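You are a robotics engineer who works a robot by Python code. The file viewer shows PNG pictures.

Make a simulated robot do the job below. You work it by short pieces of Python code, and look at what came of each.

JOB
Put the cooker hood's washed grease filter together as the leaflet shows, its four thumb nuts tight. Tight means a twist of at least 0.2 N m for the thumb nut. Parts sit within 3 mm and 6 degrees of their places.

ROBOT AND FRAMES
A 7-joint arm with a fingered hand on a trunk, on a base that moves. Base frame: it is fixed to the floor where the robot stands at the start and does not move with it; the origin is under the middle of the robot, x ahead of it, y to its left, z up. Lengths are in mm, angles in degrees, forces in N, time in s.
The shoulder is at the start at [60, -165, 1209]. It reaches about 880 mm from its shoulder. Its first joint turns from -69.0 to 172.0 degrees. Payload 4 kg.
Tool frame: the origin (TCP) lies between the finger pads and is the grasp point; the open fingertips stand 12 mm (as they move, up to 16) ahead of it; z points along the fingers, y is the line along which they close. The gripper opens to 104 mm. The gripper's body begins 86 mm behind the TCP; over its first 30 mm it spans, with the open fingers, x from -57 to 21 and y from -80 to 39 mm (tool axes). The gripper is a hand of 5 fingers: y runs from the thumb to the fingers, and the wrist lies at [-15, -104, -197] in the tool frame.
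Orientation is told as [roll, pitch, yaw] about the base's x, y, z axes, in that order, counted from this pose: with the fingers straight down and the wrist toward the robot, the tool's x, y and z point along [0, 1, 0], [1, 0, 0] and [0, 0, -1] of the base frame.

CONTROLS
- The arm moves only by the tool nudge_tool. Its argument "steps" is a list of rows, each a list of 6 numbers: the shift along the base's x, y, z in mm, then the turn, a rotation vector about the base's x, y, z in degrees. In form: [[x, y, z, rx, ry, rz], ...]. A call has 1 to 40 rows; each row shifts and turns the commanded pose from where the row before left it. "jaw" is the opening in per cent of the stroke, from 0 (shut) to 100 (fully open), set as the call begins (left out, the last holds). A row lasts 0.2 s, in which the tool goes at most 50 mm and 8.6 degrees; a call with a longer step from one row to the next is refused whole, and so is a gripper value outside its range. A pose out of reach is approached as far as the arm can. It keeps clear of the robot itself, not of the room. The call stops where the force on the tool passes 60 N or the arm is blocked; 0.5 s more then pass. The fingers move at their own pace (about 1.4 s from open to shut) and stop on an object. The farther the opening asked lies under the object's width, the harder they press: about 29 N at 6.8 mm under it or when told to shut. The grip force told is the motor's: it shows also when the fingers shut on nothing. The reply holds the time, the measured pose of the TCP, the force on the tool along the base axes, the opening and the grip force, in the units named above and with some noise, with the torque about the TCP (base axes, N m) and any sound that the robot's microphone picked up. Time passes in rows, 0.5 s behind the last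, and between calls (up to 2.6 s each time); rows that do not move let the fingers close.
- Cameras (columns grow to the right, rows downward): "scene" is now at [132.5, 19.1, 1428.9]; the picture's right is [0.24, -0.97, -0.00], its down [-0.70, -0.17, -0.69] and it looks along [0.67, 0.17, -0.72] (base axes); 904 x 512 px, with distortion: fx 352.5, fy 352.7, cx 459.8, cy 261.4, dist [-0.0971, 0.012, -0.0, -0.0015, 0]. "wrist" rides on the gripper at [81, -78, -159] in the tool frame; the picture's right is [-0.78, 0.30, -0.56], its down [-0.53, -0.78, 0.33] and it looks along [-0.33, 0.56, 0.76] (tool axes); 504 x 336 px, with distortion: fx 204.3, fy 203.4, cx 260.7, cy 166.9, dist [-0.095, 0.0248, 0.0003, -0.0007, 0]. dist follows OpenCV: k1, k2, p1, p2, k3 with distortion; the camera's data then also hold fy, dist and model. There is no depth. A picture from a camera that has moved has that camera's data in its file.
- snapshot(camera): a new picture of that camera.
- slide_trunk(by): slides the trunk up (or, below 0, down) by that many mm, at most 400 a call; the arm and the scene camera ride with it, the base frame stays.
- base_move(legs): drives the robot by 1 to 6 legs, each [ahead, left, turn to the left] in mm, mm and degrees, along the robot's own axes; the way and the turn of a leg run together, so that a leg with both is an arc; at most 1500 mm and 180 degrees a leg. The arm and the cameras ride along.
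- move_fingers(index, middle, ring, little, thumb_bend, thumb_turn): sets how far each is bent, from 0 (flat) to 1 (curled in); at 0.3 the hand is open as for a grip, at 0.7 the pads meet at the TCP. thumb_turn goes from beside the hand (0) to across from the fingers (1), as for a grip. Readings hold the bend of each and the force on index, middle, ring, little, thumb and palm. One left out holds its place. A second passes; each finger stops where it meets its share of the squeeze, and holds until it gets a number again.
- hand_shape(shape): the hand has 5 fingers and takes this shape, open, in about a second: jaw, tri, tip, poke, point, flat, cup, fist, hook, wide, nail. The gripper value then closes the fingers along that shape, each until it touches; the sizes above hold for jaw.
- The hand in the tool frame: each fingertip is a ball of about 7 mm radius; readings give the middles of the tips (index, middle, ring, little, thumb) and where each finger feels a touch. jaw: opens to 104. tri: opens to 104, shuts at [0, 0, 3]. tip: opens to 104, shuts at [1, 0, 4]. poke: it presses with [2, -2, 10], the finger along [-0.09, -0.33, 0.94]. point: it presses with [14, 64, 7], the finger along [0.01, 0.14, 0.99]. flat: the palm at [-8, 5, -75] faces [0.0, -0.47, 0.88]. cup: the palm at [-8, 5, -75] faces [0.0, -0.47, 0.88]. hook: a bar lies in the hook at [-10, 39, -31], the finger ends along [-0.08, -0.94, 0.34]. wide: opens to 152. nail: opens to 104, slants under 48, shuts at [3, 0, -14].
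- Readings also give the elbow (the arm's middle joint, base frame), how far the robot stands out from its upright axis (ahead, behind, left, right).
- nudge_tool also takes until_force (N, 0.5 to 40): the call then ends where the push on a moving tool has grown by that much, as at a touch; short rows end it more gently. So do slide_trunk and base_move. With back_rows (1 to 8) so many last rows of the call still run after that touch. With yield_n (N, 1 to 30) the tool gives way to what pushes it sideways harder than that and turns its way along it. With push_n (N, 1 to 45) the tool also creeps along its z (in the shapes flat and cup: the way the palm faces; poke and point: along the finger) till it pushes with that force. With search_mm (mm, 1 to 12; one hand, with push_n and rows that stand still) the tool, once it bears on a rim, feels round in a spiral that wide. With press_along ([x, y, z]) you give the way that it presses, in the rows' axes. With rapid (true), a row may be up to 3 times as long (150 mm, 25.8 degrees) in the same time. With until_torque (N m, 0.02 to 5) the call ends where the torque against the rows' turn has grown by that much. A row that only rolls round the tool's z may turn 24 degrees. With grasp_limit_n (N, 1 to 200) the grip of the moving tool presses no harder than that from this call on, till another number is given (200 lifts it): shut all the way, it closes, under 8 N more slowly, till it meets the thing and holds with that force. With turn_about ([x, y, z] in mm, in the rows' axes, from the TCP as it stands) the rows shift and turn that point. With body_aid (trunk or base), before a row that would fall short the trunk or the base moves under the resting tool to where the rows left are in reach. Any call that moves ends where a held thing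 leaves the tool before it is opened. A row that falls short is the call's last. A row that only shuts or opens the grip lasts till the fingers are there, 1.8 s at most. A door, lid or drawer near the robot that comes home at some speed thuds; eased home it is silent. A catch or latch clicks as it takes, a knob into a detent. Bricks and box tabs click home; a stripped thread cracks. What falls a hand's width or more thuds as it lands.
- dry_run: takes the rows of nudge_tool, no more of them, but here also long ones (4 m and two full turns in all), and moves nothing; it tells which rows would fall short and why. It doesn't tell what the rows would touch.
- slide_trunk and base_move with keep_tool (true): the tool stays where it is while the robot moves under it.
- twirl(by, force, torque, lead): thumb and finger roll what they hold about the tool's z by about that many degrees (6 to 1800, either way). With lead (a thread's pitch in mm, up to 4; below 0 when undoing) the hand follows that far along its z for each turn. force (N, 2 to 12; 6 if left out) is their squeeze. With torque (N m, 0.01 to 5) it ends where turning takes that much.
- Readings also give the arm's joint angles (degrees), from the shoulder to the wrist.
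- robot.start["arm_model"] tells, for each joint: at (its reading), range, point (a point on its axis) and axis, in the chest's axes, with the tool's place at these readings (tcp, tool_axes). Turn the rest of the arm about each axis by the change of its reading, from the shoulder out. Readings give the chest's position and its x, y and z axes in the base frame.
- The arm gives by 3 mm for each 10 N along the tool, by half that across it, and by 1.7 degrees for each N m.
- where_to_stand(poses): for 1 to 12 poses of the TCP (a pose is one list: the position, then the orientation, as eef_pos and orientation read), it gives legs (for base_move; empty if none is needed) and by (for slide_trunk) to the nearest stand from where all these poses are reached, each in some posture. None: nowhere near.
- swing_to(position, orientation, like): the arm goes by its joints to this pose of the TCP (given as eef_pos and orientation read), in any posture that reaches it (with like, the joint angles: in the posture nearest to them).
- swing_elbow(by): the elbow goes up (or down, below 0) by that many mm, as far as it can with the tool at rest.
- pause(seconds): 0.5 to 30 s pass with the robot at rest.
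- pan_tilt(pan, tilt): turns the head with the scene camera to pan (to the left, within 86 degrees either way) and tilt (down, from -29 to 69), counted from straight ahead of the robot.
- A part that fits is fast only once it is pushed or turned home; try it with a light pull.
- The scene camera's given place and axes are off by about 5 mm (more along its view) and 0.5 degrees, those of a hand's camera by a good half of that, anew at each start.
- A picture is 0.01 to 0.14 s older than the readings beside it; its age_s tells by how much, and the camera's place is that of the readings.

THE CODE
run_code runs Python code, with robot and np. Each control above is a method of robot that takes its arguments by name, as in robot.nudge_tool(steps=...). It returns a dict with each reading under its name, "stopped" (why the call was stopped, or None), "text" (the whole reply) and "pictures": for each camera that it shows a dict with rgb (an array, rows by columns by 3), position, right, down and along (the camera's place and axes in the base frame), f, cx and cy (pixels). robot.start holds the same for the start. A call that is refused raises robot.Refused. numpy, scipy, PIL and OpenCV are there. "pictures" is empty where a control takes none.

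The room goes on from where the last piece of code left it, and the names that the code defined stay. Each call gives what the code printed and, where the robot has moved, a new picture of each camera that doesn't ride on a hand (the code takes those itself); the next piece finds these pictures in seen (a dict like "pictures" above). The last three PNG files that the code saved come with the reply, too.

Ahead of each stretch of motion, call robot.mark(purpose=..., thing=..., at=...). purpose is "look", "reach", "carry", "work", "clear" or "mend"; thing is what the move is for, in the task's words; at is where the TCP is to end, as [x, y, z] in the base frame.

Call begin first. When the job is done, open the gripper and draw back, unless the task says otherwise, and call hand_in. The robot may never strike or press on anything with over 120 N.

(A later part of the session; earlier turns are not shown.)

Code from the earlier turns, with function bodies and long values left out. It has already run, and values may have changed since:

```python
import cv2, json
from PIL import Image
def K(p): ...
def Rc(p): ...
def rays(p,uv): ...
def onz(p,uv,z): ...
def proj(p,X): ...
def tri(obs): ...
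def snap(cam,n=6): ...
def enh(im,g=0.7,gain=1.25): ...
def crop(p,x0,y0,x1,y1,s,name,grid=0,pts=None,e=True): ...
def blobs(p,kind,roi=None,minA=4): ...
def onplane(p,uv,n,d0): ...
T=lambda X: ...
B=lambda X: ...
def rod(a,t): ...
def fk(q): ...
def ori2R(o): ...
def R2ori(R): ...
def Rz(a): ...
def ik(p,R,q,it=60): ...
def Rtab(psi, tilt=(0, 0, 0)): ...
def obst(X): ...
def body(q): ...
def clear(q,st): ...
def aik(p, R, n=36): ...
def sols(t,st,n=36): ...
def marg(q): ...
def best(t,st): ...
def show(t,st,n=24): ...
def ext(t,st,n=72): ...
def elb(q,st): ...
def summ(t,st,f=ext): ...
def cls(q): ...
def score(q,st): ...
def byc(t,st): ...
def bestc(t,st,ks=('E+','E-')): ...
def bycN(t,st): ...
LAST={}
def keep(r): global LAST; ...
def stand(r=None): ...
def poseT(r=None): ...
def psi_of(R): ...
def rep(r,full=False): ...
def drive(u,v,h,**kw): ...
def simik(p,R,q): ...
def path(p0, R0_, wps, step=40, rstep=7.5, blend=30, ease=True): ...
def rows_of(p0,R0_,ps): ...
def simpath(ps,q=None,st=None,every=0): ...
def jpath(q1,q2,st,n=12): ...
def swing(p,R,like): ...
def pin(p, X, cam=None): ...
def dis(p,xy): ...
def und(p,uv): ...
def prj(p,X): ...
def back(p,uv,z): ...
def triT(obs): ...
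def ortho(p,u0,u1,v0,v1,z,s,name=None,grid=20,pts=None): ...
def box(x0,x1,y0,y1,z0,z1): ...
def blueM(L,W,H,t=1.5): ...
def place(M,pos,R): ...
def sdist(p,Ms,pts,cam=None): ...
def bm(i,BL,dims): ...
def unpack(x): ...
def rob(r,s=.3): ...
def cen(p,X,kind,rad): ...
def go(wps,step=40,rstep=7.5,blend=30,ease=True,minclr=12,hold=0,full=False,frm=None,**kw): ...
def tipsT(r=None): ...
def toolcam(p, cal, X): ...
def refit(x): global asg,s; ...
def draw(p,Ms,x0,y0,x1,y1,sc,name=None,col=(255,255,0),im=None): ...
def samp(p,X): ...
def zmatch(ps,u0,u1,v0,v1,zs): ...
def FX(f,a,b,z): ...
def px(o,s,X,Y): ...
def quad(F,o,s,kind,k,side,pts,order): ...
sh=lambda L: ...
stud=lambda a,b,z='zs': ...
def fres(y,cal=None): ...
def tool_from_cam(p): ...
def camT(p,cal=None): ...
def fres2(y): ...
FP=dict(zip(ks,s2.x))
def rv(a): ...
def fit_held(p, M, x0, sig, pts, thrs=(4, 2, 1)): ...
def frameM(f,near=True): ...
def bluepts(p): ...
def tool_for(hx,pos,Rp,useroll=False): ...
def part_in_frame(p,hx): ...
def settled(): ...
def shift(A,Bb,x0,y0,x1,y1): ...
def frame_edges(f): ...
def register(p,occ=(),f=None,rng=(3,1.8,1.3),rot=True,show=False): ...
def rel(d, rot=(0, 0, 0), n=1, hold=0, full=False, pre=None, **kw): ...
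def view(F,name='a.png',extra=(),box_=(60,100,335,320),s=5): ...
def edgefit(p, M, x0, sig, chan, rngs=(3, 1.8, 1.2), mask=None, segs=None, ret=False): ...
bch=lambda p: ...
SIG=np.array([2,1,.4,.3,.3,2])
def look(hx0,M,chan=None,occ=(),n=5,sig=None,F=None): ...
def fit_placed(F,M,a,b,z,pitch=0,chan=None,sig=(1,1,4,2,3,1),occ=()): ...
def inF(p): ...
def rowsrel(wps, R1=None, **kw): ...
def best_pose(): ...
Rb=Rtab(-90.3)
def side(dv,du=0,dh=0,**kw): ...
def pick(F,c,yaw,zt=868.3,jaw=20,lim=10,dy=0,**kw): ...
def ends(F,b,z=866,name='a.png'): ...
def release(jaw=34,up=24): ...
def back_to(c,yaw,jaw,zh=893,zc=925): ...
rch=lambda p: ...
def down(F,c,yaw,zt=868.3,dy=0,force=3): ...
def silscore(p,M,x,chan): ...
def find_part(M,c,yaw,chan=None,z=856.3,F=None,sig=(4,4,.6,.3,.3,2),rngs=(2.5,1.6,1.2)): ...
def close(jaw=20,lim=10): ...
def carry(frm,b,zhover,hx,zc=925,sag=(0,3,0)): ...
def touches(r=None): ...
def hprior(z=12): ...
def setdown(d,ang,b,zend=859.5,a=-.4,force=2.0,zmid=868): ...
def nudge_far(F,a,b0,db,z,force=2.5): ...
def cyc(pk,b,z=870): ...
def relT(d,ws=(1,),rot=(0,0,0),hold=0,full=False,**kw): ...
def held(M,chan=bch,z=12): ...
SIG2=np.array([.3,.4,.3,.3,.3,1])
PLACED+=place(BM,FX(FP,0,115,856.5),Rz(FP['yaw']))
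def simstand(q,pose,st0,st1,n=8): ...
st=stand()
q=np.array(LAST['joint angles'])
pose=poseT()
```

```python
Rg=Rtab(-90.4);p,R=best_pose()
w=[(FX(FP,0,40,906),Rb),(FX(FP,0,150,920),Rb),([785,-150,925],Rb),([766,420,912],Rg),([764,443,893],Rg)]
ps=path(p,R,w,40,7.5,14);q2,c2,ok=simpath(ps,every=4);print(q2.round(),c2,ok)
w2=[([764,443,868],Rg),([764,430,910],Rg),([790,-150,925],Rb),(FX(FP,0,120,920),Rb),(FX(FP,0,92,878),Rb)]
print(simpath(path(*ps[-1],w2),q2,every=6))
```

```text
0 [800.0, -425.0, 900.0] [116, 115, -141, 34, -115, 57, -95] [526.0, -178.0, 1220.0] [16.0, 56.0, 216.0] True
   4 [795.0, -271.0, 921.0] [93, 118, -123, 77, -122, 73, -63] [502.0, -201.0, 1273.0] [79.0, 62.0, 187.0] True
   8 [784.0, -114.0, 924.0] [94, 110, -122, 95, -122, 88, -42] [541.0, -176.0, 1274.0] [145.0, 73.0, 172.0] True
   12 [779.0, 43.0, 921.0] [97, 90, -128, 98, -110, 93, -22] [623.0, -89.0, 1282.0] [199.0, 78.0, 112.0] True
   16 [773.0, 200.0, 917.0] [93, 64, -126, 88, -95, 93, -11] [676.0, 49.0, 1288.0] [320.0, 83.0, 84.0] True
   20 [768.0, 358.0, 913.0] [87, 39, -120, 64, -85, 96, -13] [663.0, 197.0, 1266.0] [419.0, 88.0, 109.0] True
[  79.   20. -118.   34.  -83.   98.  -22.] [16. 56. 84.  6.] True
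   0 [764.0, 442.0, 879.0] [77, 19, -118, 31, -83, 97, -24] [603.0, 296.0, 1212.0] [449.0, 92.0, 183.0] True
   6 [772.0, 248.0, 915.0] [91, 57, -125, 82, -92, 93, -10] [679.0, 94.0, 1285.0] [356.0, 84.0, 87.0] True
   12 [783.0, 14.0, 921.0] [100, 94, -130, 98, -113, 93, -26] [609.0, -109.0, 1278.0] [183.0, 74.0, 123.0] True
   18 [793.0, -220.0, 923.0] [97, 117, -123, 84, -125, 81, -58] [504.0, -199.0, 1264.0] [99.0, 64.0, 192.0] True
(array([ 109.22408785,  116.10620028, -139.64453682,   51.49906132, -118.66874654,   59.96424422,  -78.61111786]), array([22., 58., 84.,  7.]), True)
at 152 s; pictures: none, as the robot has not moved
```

```python
robot.mark(purpose="reach",thing="first grey channel",at=B([764,436,868]).tolist())
go(w,step=40,blend=14,frm=(p,R),minclr=10)
GL=222;GM=[box(-GL/2,GL/2,-17,17,10.2,10.5)]
F,c,yaw=find_part(GM,[764,443.7],-.4,chan=rch);draw(F,F['Mh'],100,100,380,336,4,'a.png')
st=stand();pose=poseT();ps2=path(*pose,w2)
for qq in sols(pose,st,36):
    if qq[5]>0 and qq[2]<-40 and qq[4]<0 and qq[1]<90:
        q3,c3,ok=simpath(ps2,qq);print(qq.round().astype(int),elb(qq,st).round(),q3.round(),c3,ok)
```

```text
t158.3 P[760.6, 445.8, 892.5] psi-90.2 z[-0.002, -0.002, -1.0] F[0.1, 0.2, -0.1] M[-0.0, -0.03, -0.01] gap46.6 gf0.1 ff[0.1, 0.0, 0.0, 0.1, 0.0, 0.0]
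   q[79, 22, -115, 38, -86, 99, -20] E[613, 286, 1223] st[172.0, 153.6, 53.5, 1290.7] clr[451.0, 96.0, 166.0]
   joints allow a turn about the tool's z of: [20.0, -150.0]
found [765.1 443.9 856.8] -0.21 217 0.22 [(18.0, np.float64(443.9)), (18.0, np.float64(443.9)), (18.0, np.float64(443.9)), (18.0, np.float64(443.9)), (18.0, np.float64(443.9))] tool [762.1 446.6 893.6]
[  86   17 -141   37  -62   91  -23] [ 605.  312. 1251.] [ 118.  121. -134.   50. -130.   65.  -84.] [16. 58. 48.  0.] True
[  83   20 -131   37  -72   94  -22] [ 610.  302. 1241.] [ 118.  121. -134.   50. -130.   65.  -84.] [16. 58. 54.  0.] True
[  81   21 -120   37  -81   97  -21] [ 614.  293. 1229.] [ 112.  117. -138.   50. -121.   61.  -81.] [22. 58. 79.  9.] True
[  78   23 -110   37  -91  101  -21] [ 616.  286. 1216.] [ 101.  111. -145.   50. -107.   54.  -77.] [ 35.  58. 101.   2.] True
[  74   23  -99   37 -100  104  -21] [ 616.  280. 1202.] [  69.   99. -147.   50.  -75.   38.  -77.] [ 59.  58. 113.   0.] True
[  71   24  -88   37 -110  107  -22] [ 614.  275. 1187.] [  65.   98. -145.   50.  -72.   37.  -77.] [ 68.  58. 110.   2.] True
[  68   23  -77   37 -120  110  -23] [ 609.  273. 1173.] [  49.   96. -136.   50.  -64.   34.  -79.] [ 73.  58. 101.   1.] True
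[  64   22  -66   37 -130  113  -25] [ 603.  272. 1159.] [  49.   96. -136.   50.  -64.   34.  -79.] [ 72.  58. 101.   1.] True
at 158 s; pictures: scene, a.png
```

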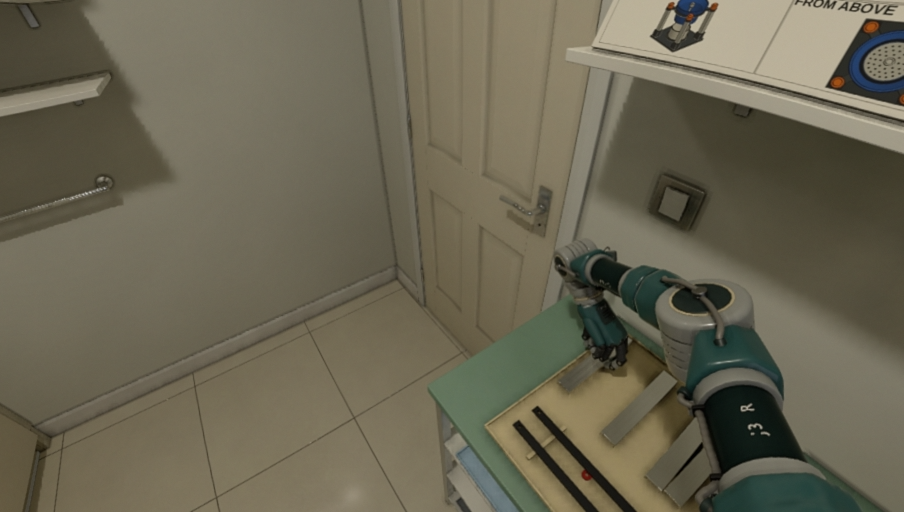

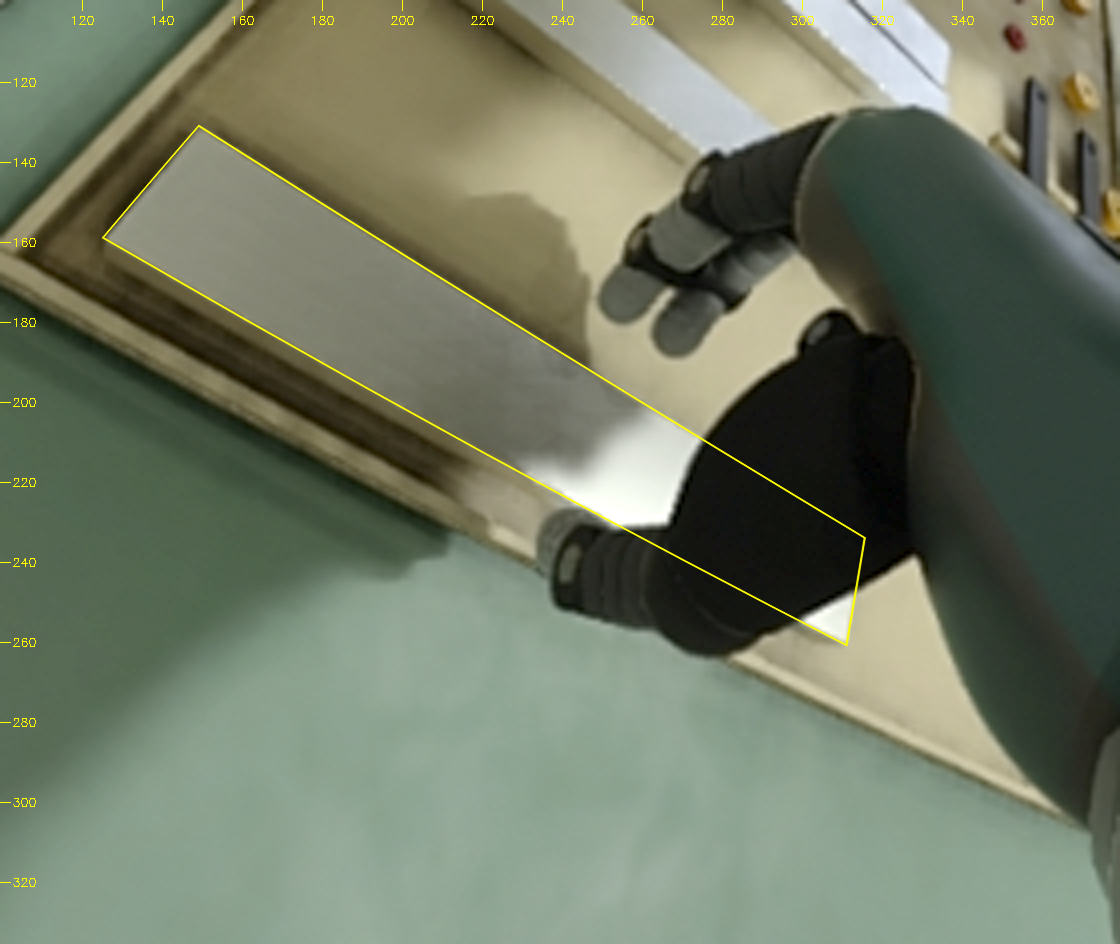

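```python
rep(robot.swing_elbow(by=-45))
F,c,yaw=find_part(GM,c[:2],yaw,chan=rch)
t,R=F['tool'];t=t.copy();t[2]=(t[2]+poseT()[0][2])/2
go([([c[0],c[1]-1.5,882],Rg),([c[0],c[1]-1.5,873.3],Rg)],frm=(t,R),step=8,blend=2,jaw=38,until_force=3)
relT([0,-14,0],ws=(.25,.25,.25,.25),until_force=4)
F,c,yaw=find_part(GM,[c[0],c[1]-11],yaw,chan=rch);draw(F,F['Mh'],100,100,380,336,3,'a.png');
```

```text
t159.5 P[761.1, 444.8, 894.4] psi-90.3 z[-0.004, -0.003, -1.0] F[0.2, 1.1, 0.3] M[0.05, -0.02, 0.0] gap46.6 gf0.1 ff[0.0, 0.0, 0.0, 0.0, 0.0, 0.0]
   q[69, 24, -83, 38, -114, 109, -22] E[609, 275, 1180] st[171.9, 152.2, 53.5, 1292.2] clr[444.0, 96.0, 205.0]
found [764.8 444.  856.1] -0.19 221 0.28 [(17.5, np.float64(444.0)), (8.8, np.float64(445.9)), (17.5, np.float64(444.0)), (13.9, np.float64(444.3)), (14.2, np.float64(444.3))] tool [761.6 445.2 892.1]
t160.9 P[764.3, 442.9, 873.6] psi-90.7 z[0.005, 0.003, -1.0] F[-0.5, -0.9, 0.3] M[-0.0, -0.03, 0.03] gap38.7 gf0.1 ff[0.1, 0.1, 0.1, 0.1, 0.1, 0.0]
   q[68, 22, -84, 34, -115, 106, -23] E[602, 279, 1175] st[171.9, 152.2, 53.5, 1292.2] clr[445.0, 93.0, 214.0]
   joints allow a turn about the tool's z of: [10.0, -160.0]
t162.2 P[762.8, 426.9, 874.6] psi-90.7 z[0.005, 0.005, -1.0] F[-1.2, 0.2, -0.4] M[-0.02, -0.01, 0.03] gap39.0 gf0.2 ff[0.0, 0.0, 0.0, 0.0, 0.1, 0.0]
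   q[67, 27, -83, 42, -114, 107, -20] E[616, 255, 1176] st[172.0, 151.9, 53.5, 1292.2] clr[437.0, 94.0, 210.0]
   joints allow a turn about the tool's z of: [20.0, -160.0]
found [763.8 433.1 856.6] 0.08 217 0.24 [(18.5, np.float64(433.1)), (8.4, np.float64(434.9)), (18.5, np.float64(433.1)), (16.0, np.float64(433.3)), (18.5, np.float64(433.1))] tool [763.5 428.  874.4]
at 162 s; pictures: scene, a.png
```

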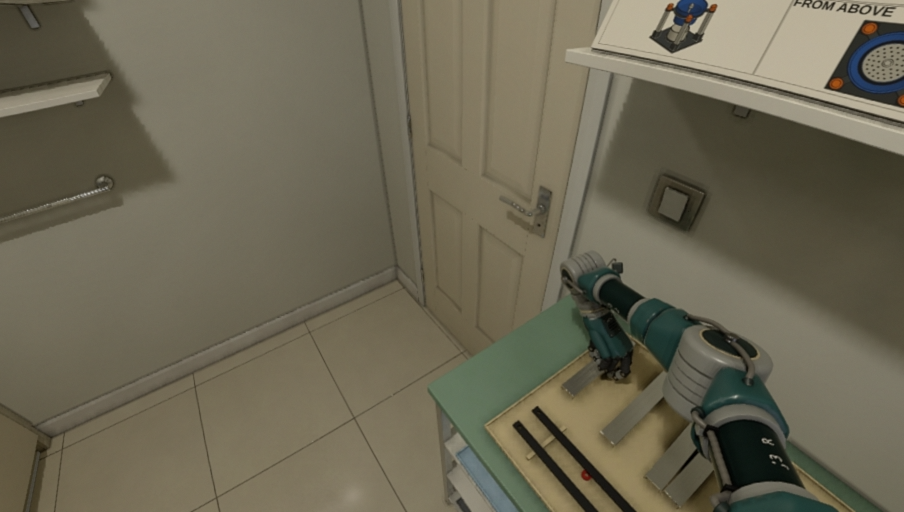

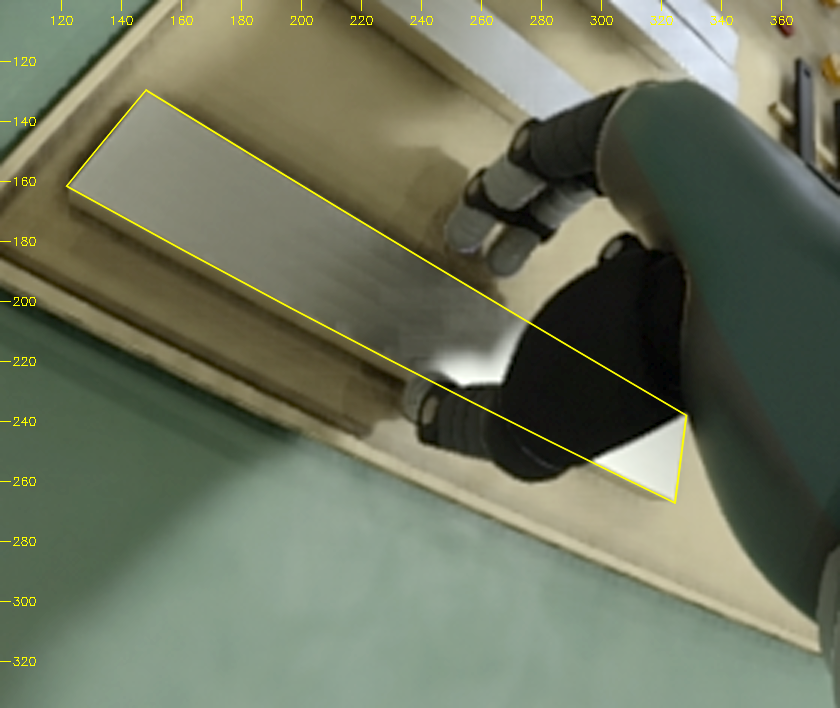

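```python
t,R=F['tool']
rep(robot.nudge_tool(steps=[np.r_[B([c[0]-t[0],c[1]-t[1]-.7,-.5]),0,0,0].tolist(),[0,0,-2.8,0,0,0],[0,0,-2.6,0,0,0]],until_force=4))
close()
G,hh=held(GM,chan=rch);GH=G
lch=lambda p:-p['rgbf']@np.array([.6,.4,0],np.float32)
if all(touches()[i] for i in (0,1,4)):
    robot.mark(purpose="carry",thing="first grey channel",at=B(FX(FP,0,92,879)).tolist())
    frm=best_pose();r=carry(frm,92,883,hh,sag=(0,3,0))
    F,hx,d,ang=look(hh,GM,chan=lch,occ=PLACED,sig=SIG2);view(F,box_=(90,90,345,300),s=5)
```

```text
t163.1 P[765.4, 433.0, 869.1] psi-90.7 z[0.004, 0.003, -1.0] F[-0.8, -0.2, 0.7] M[-0.02, 0.0, 0.0] gap38.9 gf0.1 ff[0.0, 0.1, 0.1, 0.0, 0.0, 0.0]
   q[67, 25, -83, 38, -114, 106, -22] E[610, 261, 1174] st[172.0, 152.1, 53.5, 1292.2] clr[441.0, 92.0, 214.0]
   joints allow a turn about the tool's z of: [10.0, -160.0]
t164.2 P[765.2, 433.1, 869.3] psi-90.7 z[0.005, 0.003, -1.0] F[-0.3, 0.5, 0.3] M[-0.06, 0.02, 0.01] gap28.4 gf9.9 ff[3.7, 5.1, 0.0, 0.0, 9.0, 0.0]
   q[67, 25, -83, 38, -114, 106, -22] E[610, 261, 1174] st[171.9, 152.2, 53.5, 1292.2] clr[441.0, 93.0, 214.0]
   mean force: [0.0, 0.0, 0.26] / touch: [[7.7, 17.6, 3.2], [-8.4, 17.1, 4.2], -, -, [-0.1, -17.2, 3.0]] / joints allow a turn about the tool's z of: [10.0, -160.0]
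in hand [-0.56 -0.39 11.98 -0.17  0.17 -0.33] 186 0.22 [ 0.   0.1 12.   0.   0.  -0.6]
t169.8 P[806.0, -359.3, 901.4] psi-89.2 z[0.003, 0.017, -1.0] F[2.6, 4.4, 3.3] M[0.11, -0.04, -0.1] gap23.5 gf5.4 ff[0.0, 0.0, 0.1, 0.0, 6.0, 0.1]
   q[55, 102, -128, 55, -79, 40, -76] E[576, -141, 1315] st[171.2, 147.8, 53.6, 1292.6] clr[77.0, 53.0, 119.0]
   STOP stopped in row 25: the held thing left the tool; the commanded pose is now the measured one
   touch: [-, -, -, -, [-2.9, -23.8, 11.1]] / joints allow a turn about the tool's z of: [20.0, -40.0] / stopped in row 25: the held thing left the tool; the commanded pose is now the measured one
held [-0.56  0.01 11.91 -0.08  0.18 -0.25] 35 0.55 reg [-1.43  0.83 -1.44 -0.   -0.02 -0.09] 304 0.28 
  part a,b,z [  8.12 100.17 888.7 ] ang [ 0.84 -0.46  0.2 ]
at 170 s; pictures: scene, a.png
```

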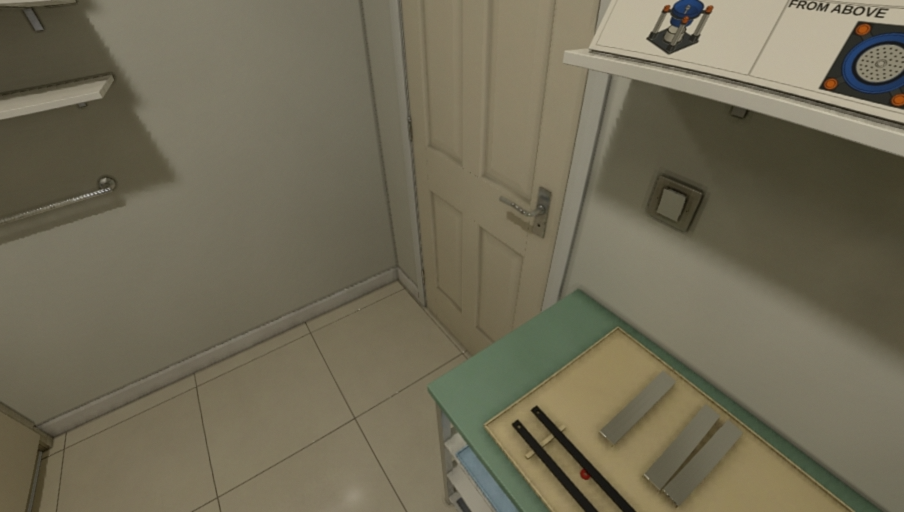

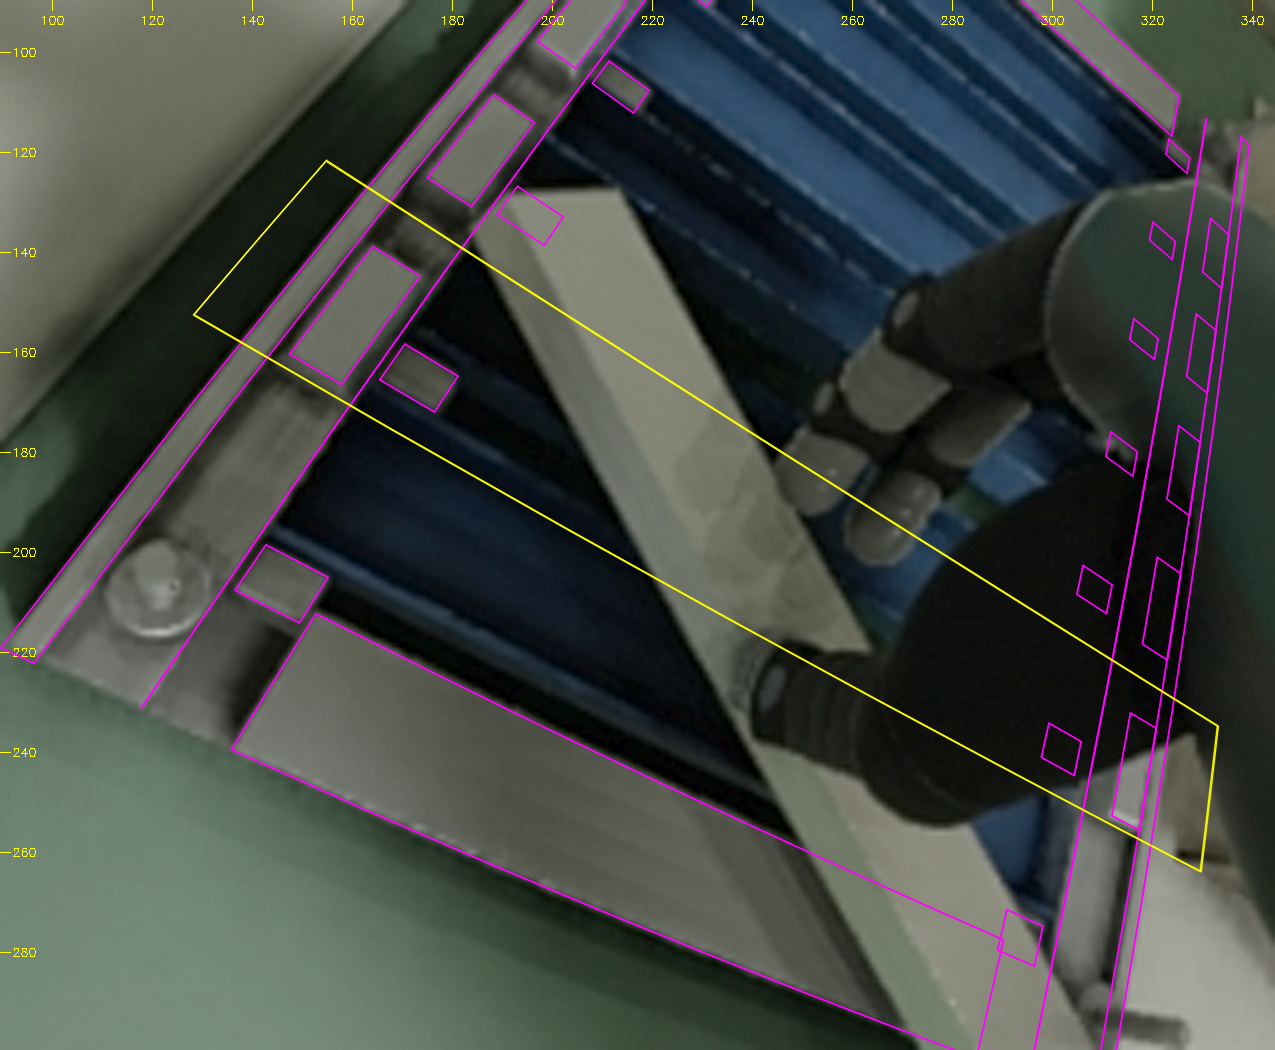

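```python
crop(F,80,60,420,336,4,'a.png',grid=20);ortho(F,640,920,-470,-230,878,4,'b.png',grid=20);print(LAST['text'][-700:])
```

```text
0.1, 0.0, 6.0, 0.1]
fingertips: [[8.7, 15.7, 3.1], [-8.6, 15.4, 2.0], [-25.1, -5.2, -63.4], [-35.8, -7.3, -68.9], [2.3, -20.9, 3.5]]
touch: [-, -, -, -, [-2.9, -23.8, 11.1]]
joint angles: [54.9, 102.5, -127.9, 54.9, -78.8, 40.3, -76.2]
elbow: [587.3, -79.8, 1315.1]
joints allow a turn about the tool's z of: [20.0, -40.0]
trunk travel left (down, up): [-788.0, 122.0]
robot x, y, heading: [152.6, 169.9, 59.5]
stands out: [240.0, 240.0, 240.0, 861.0]
chest position: [154.8, 164.9, 1292.6]
chest axes: [[0.5056, 0.8628, 0.0002], [-0.8628, 0.5055, 0.0049], [0.0041, -0.0027, 1.0]]
head pan, tilt: [0.3, 39.6]
stopped in row 25: the held thing left the tool; the commanded pose is now the measured one
at 170 s; pictures: a.png, b.png
```

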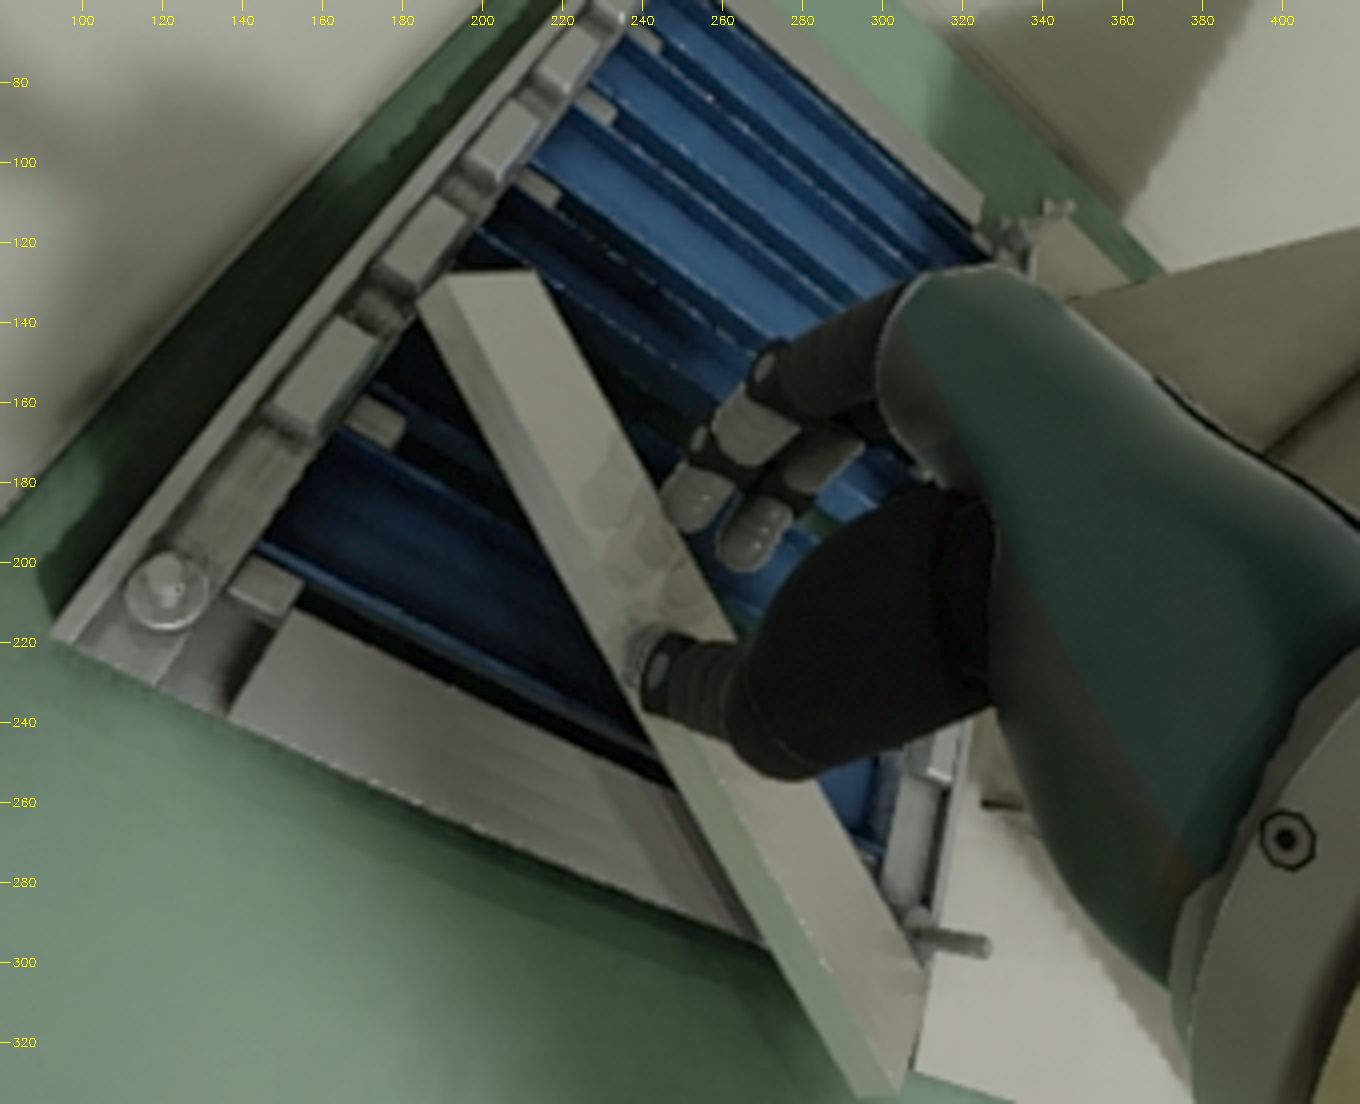

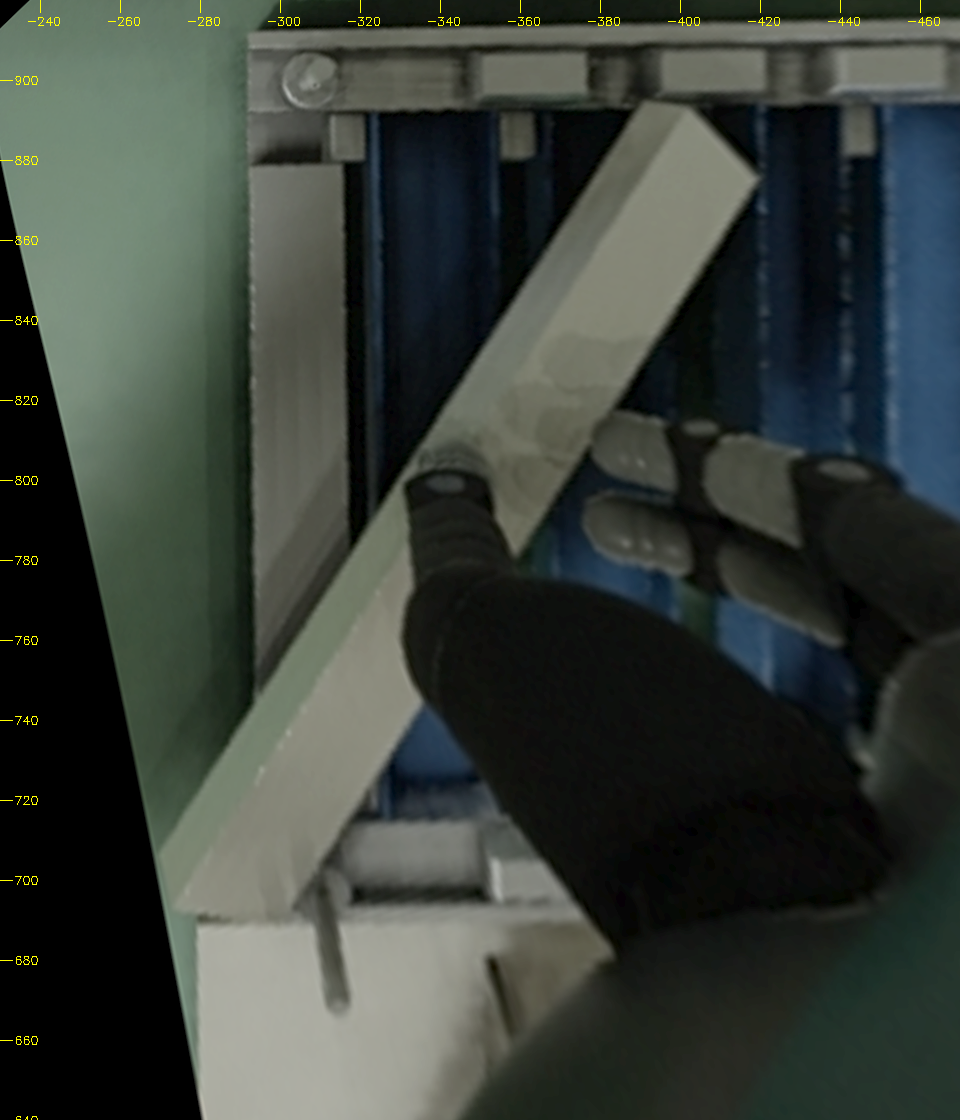

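```python
robot.mark(purpose="mend",thing="dropped grey channel",at=B([795,-345,880]).tolist())
rep(robot.nudge_tool(steps=[[0,0,3,0,0,0],[0,0,5,0,0,0],[0,0,6,0,0,0]]))
rep(robot.nudge_tool(steps=[[0,0,6,0,0,0],[0,0,3,0,0,0]],jaw=52))
def regview(occ=()):
    F=snap('wrist',5);F['off']=np.zeros(3);o0,Rc0=camT(F);t,R=tool_from_cam(F);x_,(o,Rc1),ne,md=register(F,list(occ));dR=Rc1@Rc0.T
    F['tool']=(o+dR@(t-o0),dR@R);F['off']=o-o0;print('reg',x_.round(2),ne,md,'tool in frame',inF(F['tool'][0]).round(1));return F
F=regview(PLACED);crop(F,80,60,420,336,3,'a.png',grid=20);ortho(F,640,920,-470,-230,877,4,'b.png',grid=20);
```

```text
t171.6 P[803.6, -356.1, 916.1] psi-89.1 z[-0.0, 0.012, -1.0] F[-0.7, 0.6, -0.1] M[0.02, -0.01, 0.01] gap21.4 gf0.0 ff[0.0, 0.1, 0.0, 0.1, 0.1, 0.0]
   q[53, 105, -122, 58, -83, 42, -74] E[563, -147, 1330] st[171.3, 147.7, 53.7, 1292.7] clr[80.0, 56.0, 118.0]
   joints allow a turn about the tool's z of: [30.0, -40.0]
t172.5 P[804.1, -356.0, 925.4] psi-89.2 z[-0.0, 0.009, -1.0] F[0.0, 0.2, 0.2] M[-0.01, -0.03, -0.02] gap52.8 gf0.1 ff[0.0, 0.0, 0.0, 0.0, 0.0, 0.0]
   q[52, 107, -120, 59, -84, 44, -75] E[562, -149, 1332] st[171.5, 147.6, 53.7, 1292.7] clr[84.0, 55.0, 118.0]
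   joints allow a turn about the tool's z of: [30.0, -40.0]
reg [-0.12  0.34 -1.12 -0.   -0.02 -0.1 ] 356 0.21 tool in frame [  6.  102.2 922.6]
at 172 s; pictures: scene, a.png, b.png
```

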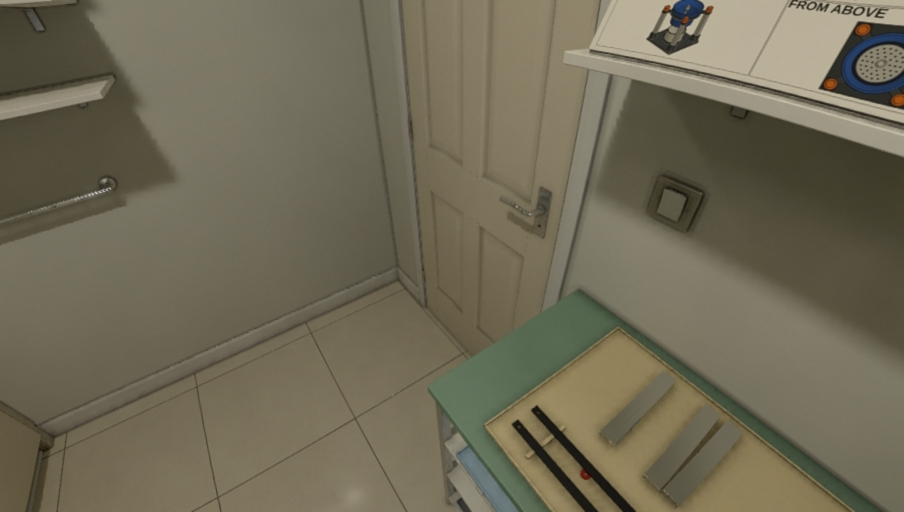

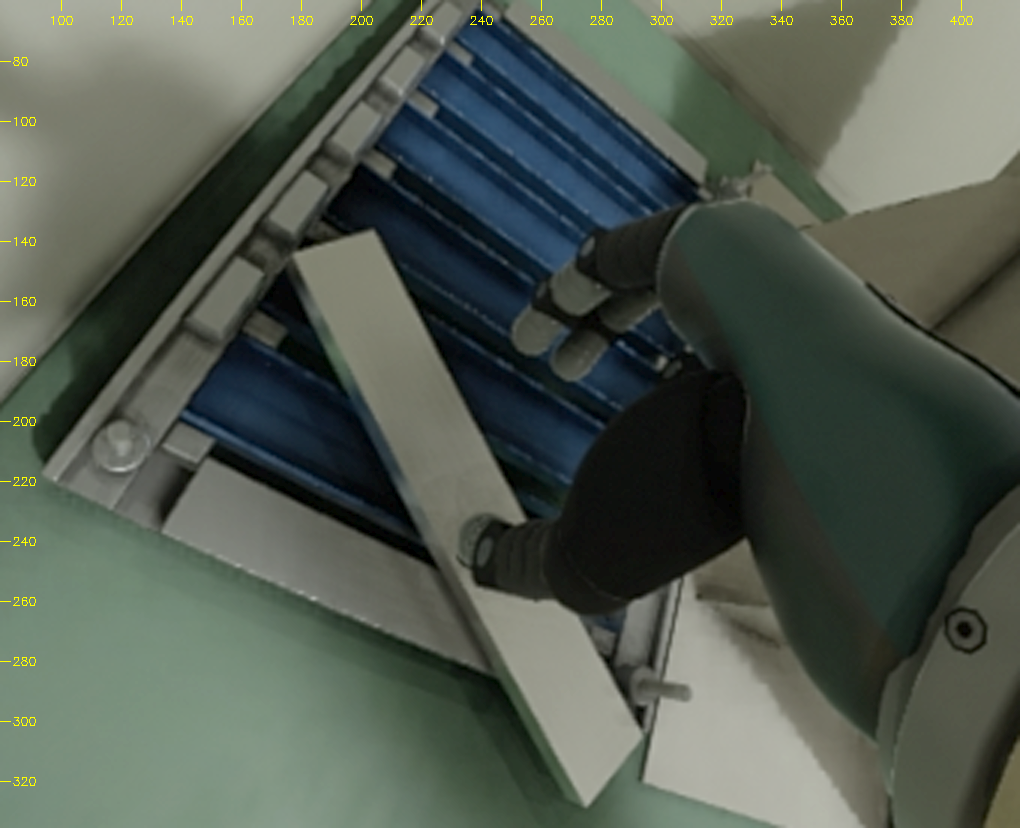

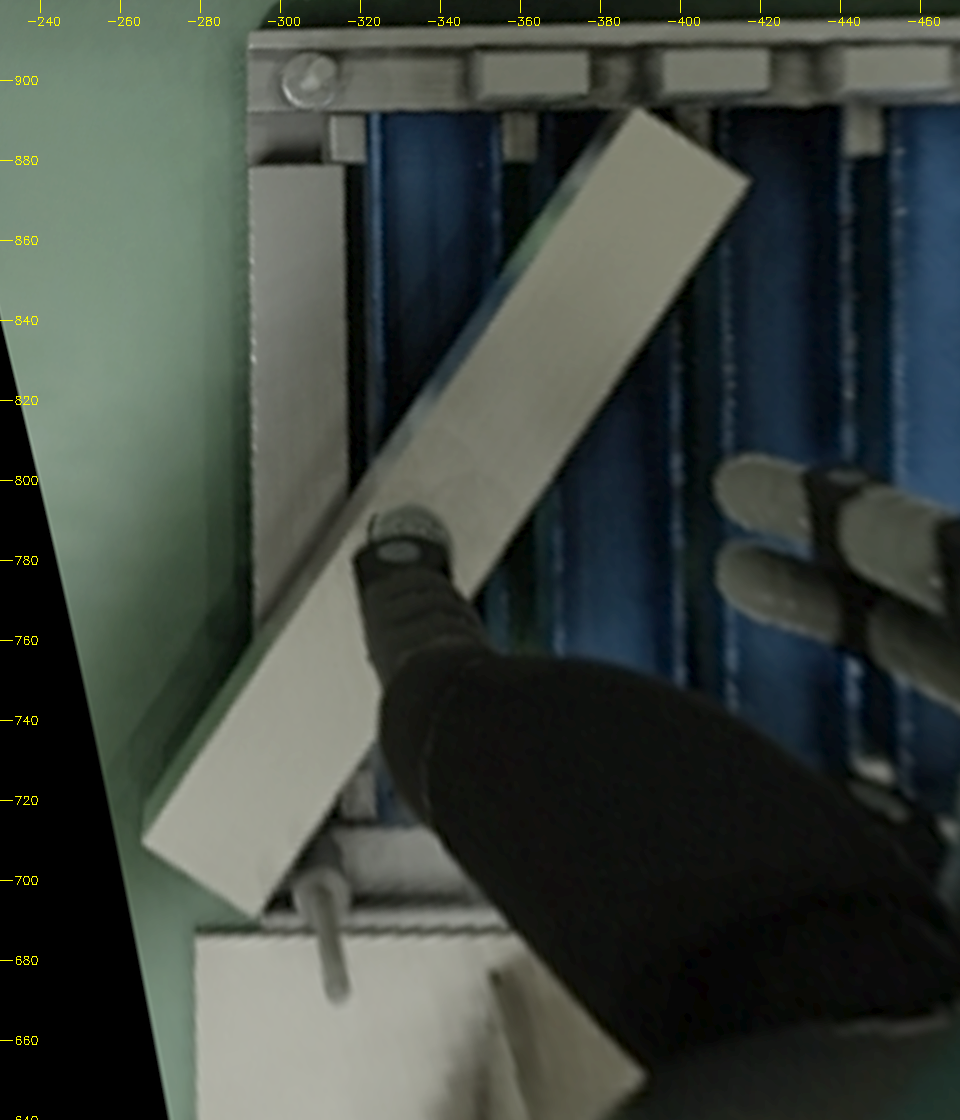

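```python
print(GM[0] if len(GM) else None, len(GM), SIG, SIG2)
S=snap('scene',4);W=snap('wrist',5)
Image.fromarray(cv2.resize(S['rgb'],None,fx=1.6,fy=1.6,interpolation=cv2.INTER_CUBIC)).save('s.png')
Image.fromarray(cv2.resize(W['rgb'],None,fx=2.5,fy=2.5,interpolation=cv2.INTER_CUBIC)).save('w.png')
```

```text
[[-111.   -17.    10.2]
 [-111.   -17.    10.5]
 [-111.    17.    10.2]
 [-111.    17.    10.5]
 [ 111.   -17.    10.2]
 [ 111.   -17.    10.5]
 [ 111.    17.    10.2]
 [ 111.    17.    10.5]] 1 [2.  1.  0.4 0.3 0.3 2. ] [0.3 0.4 0.3 0.3 0.3 1. ]
at 172 s; pictures: s.png, w.png
```

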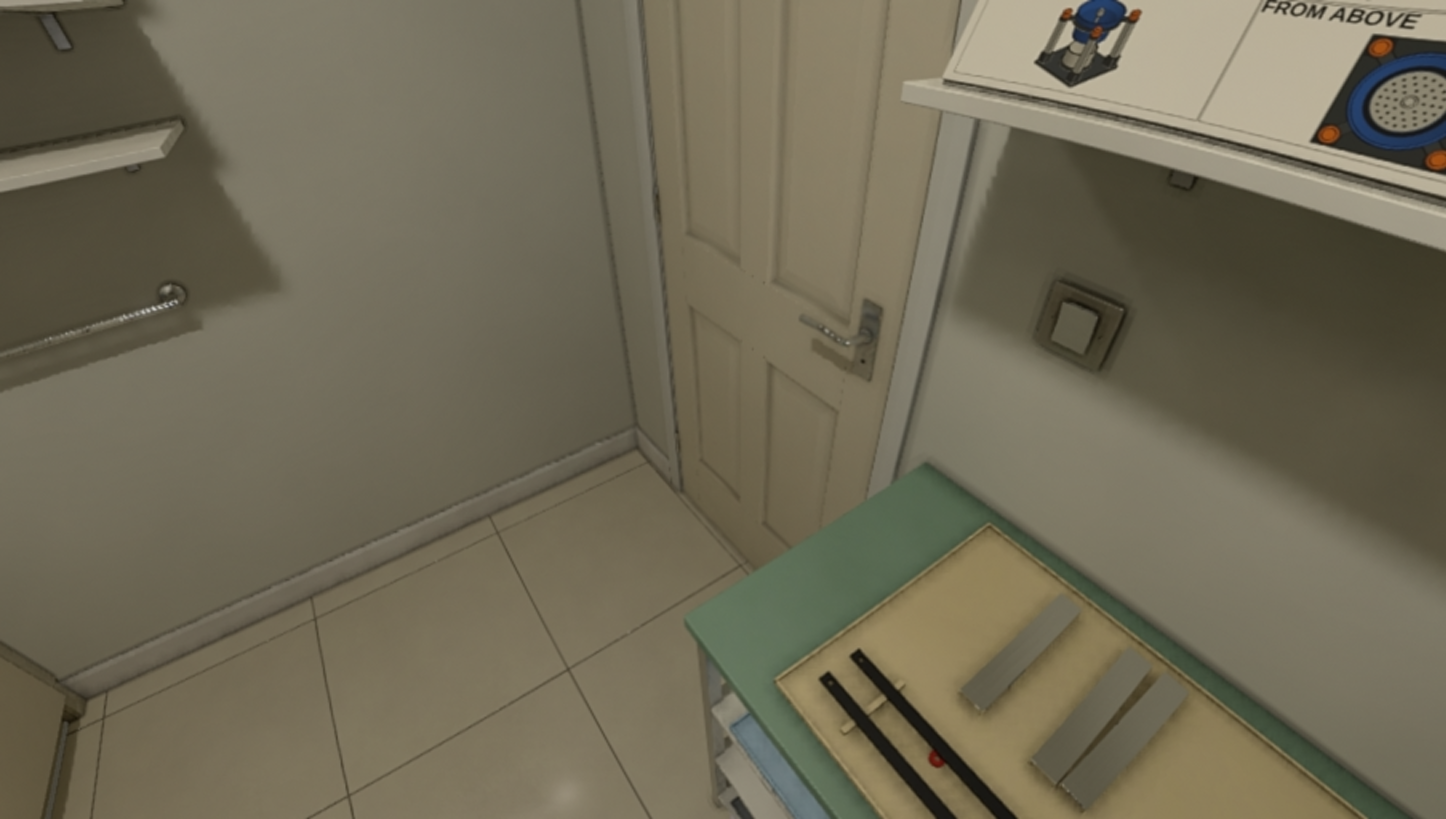

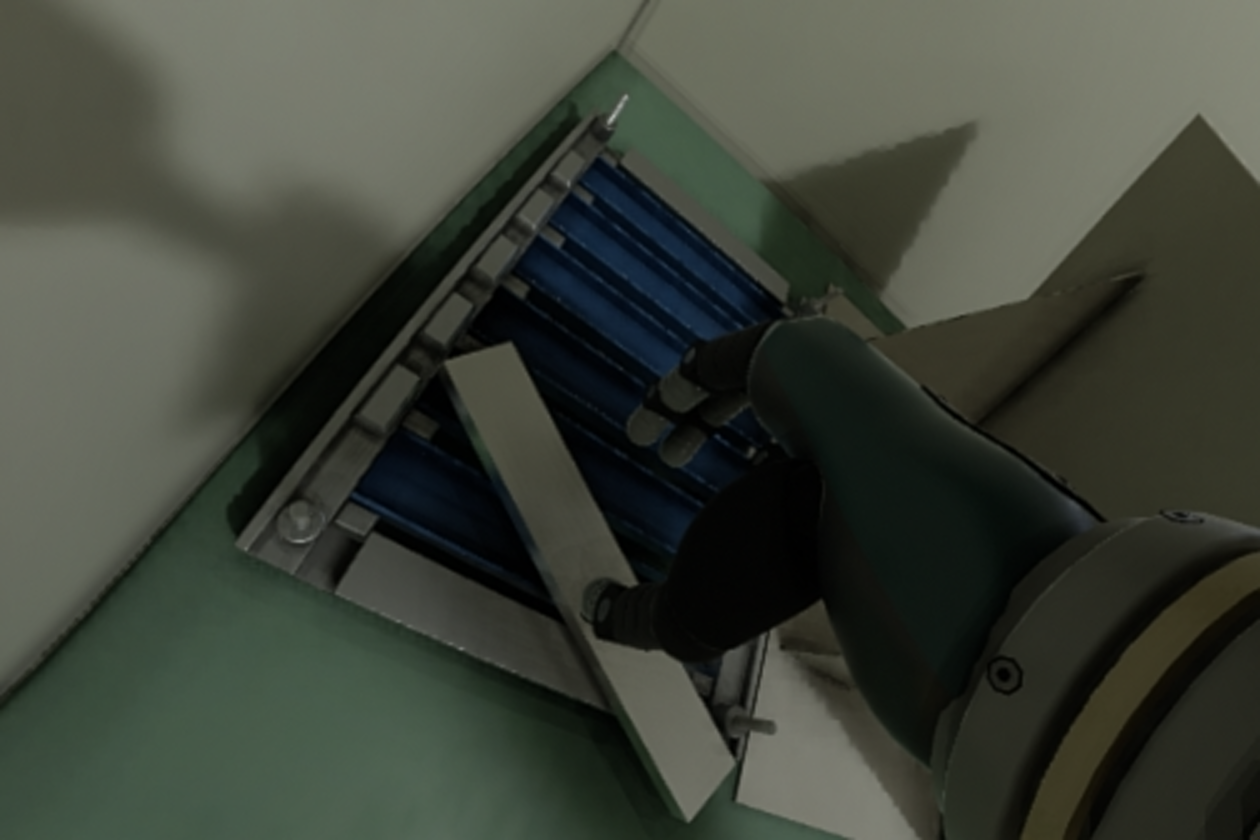

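```python
F,c,yaw=find_part(GM,(792,-341.5),-34,chan=lch,z=866.4)
Mh=F['Mh']
o0,Rc0=camT(F);t,R=tool_from_cam(F)
x_,(o,Rc1),ne,md=register(F,list(Mh));print(x_.round(2),ne,md)
view(F,'a.png',box_=(80,30,350,336),s=4)
ends(F,23,name='b.png')
```

```text
found [ 791.9 -341.8  867.3] -33.99 298 0.11 [(52.2, np.float64(-341.8)), (19.8, np.float64(-338.0)), (52.2, np.float64(-341.8)), (52.2, np.float64(-341.8)), (52.2, np.float64(-341.8))] tool [ 804.4 -356.9  923.7]
[-0.08  0.4  -0.87 -0.04 -0.   -0.05] 495 0.29
at 172 s; pictures: a.png, b.png
```

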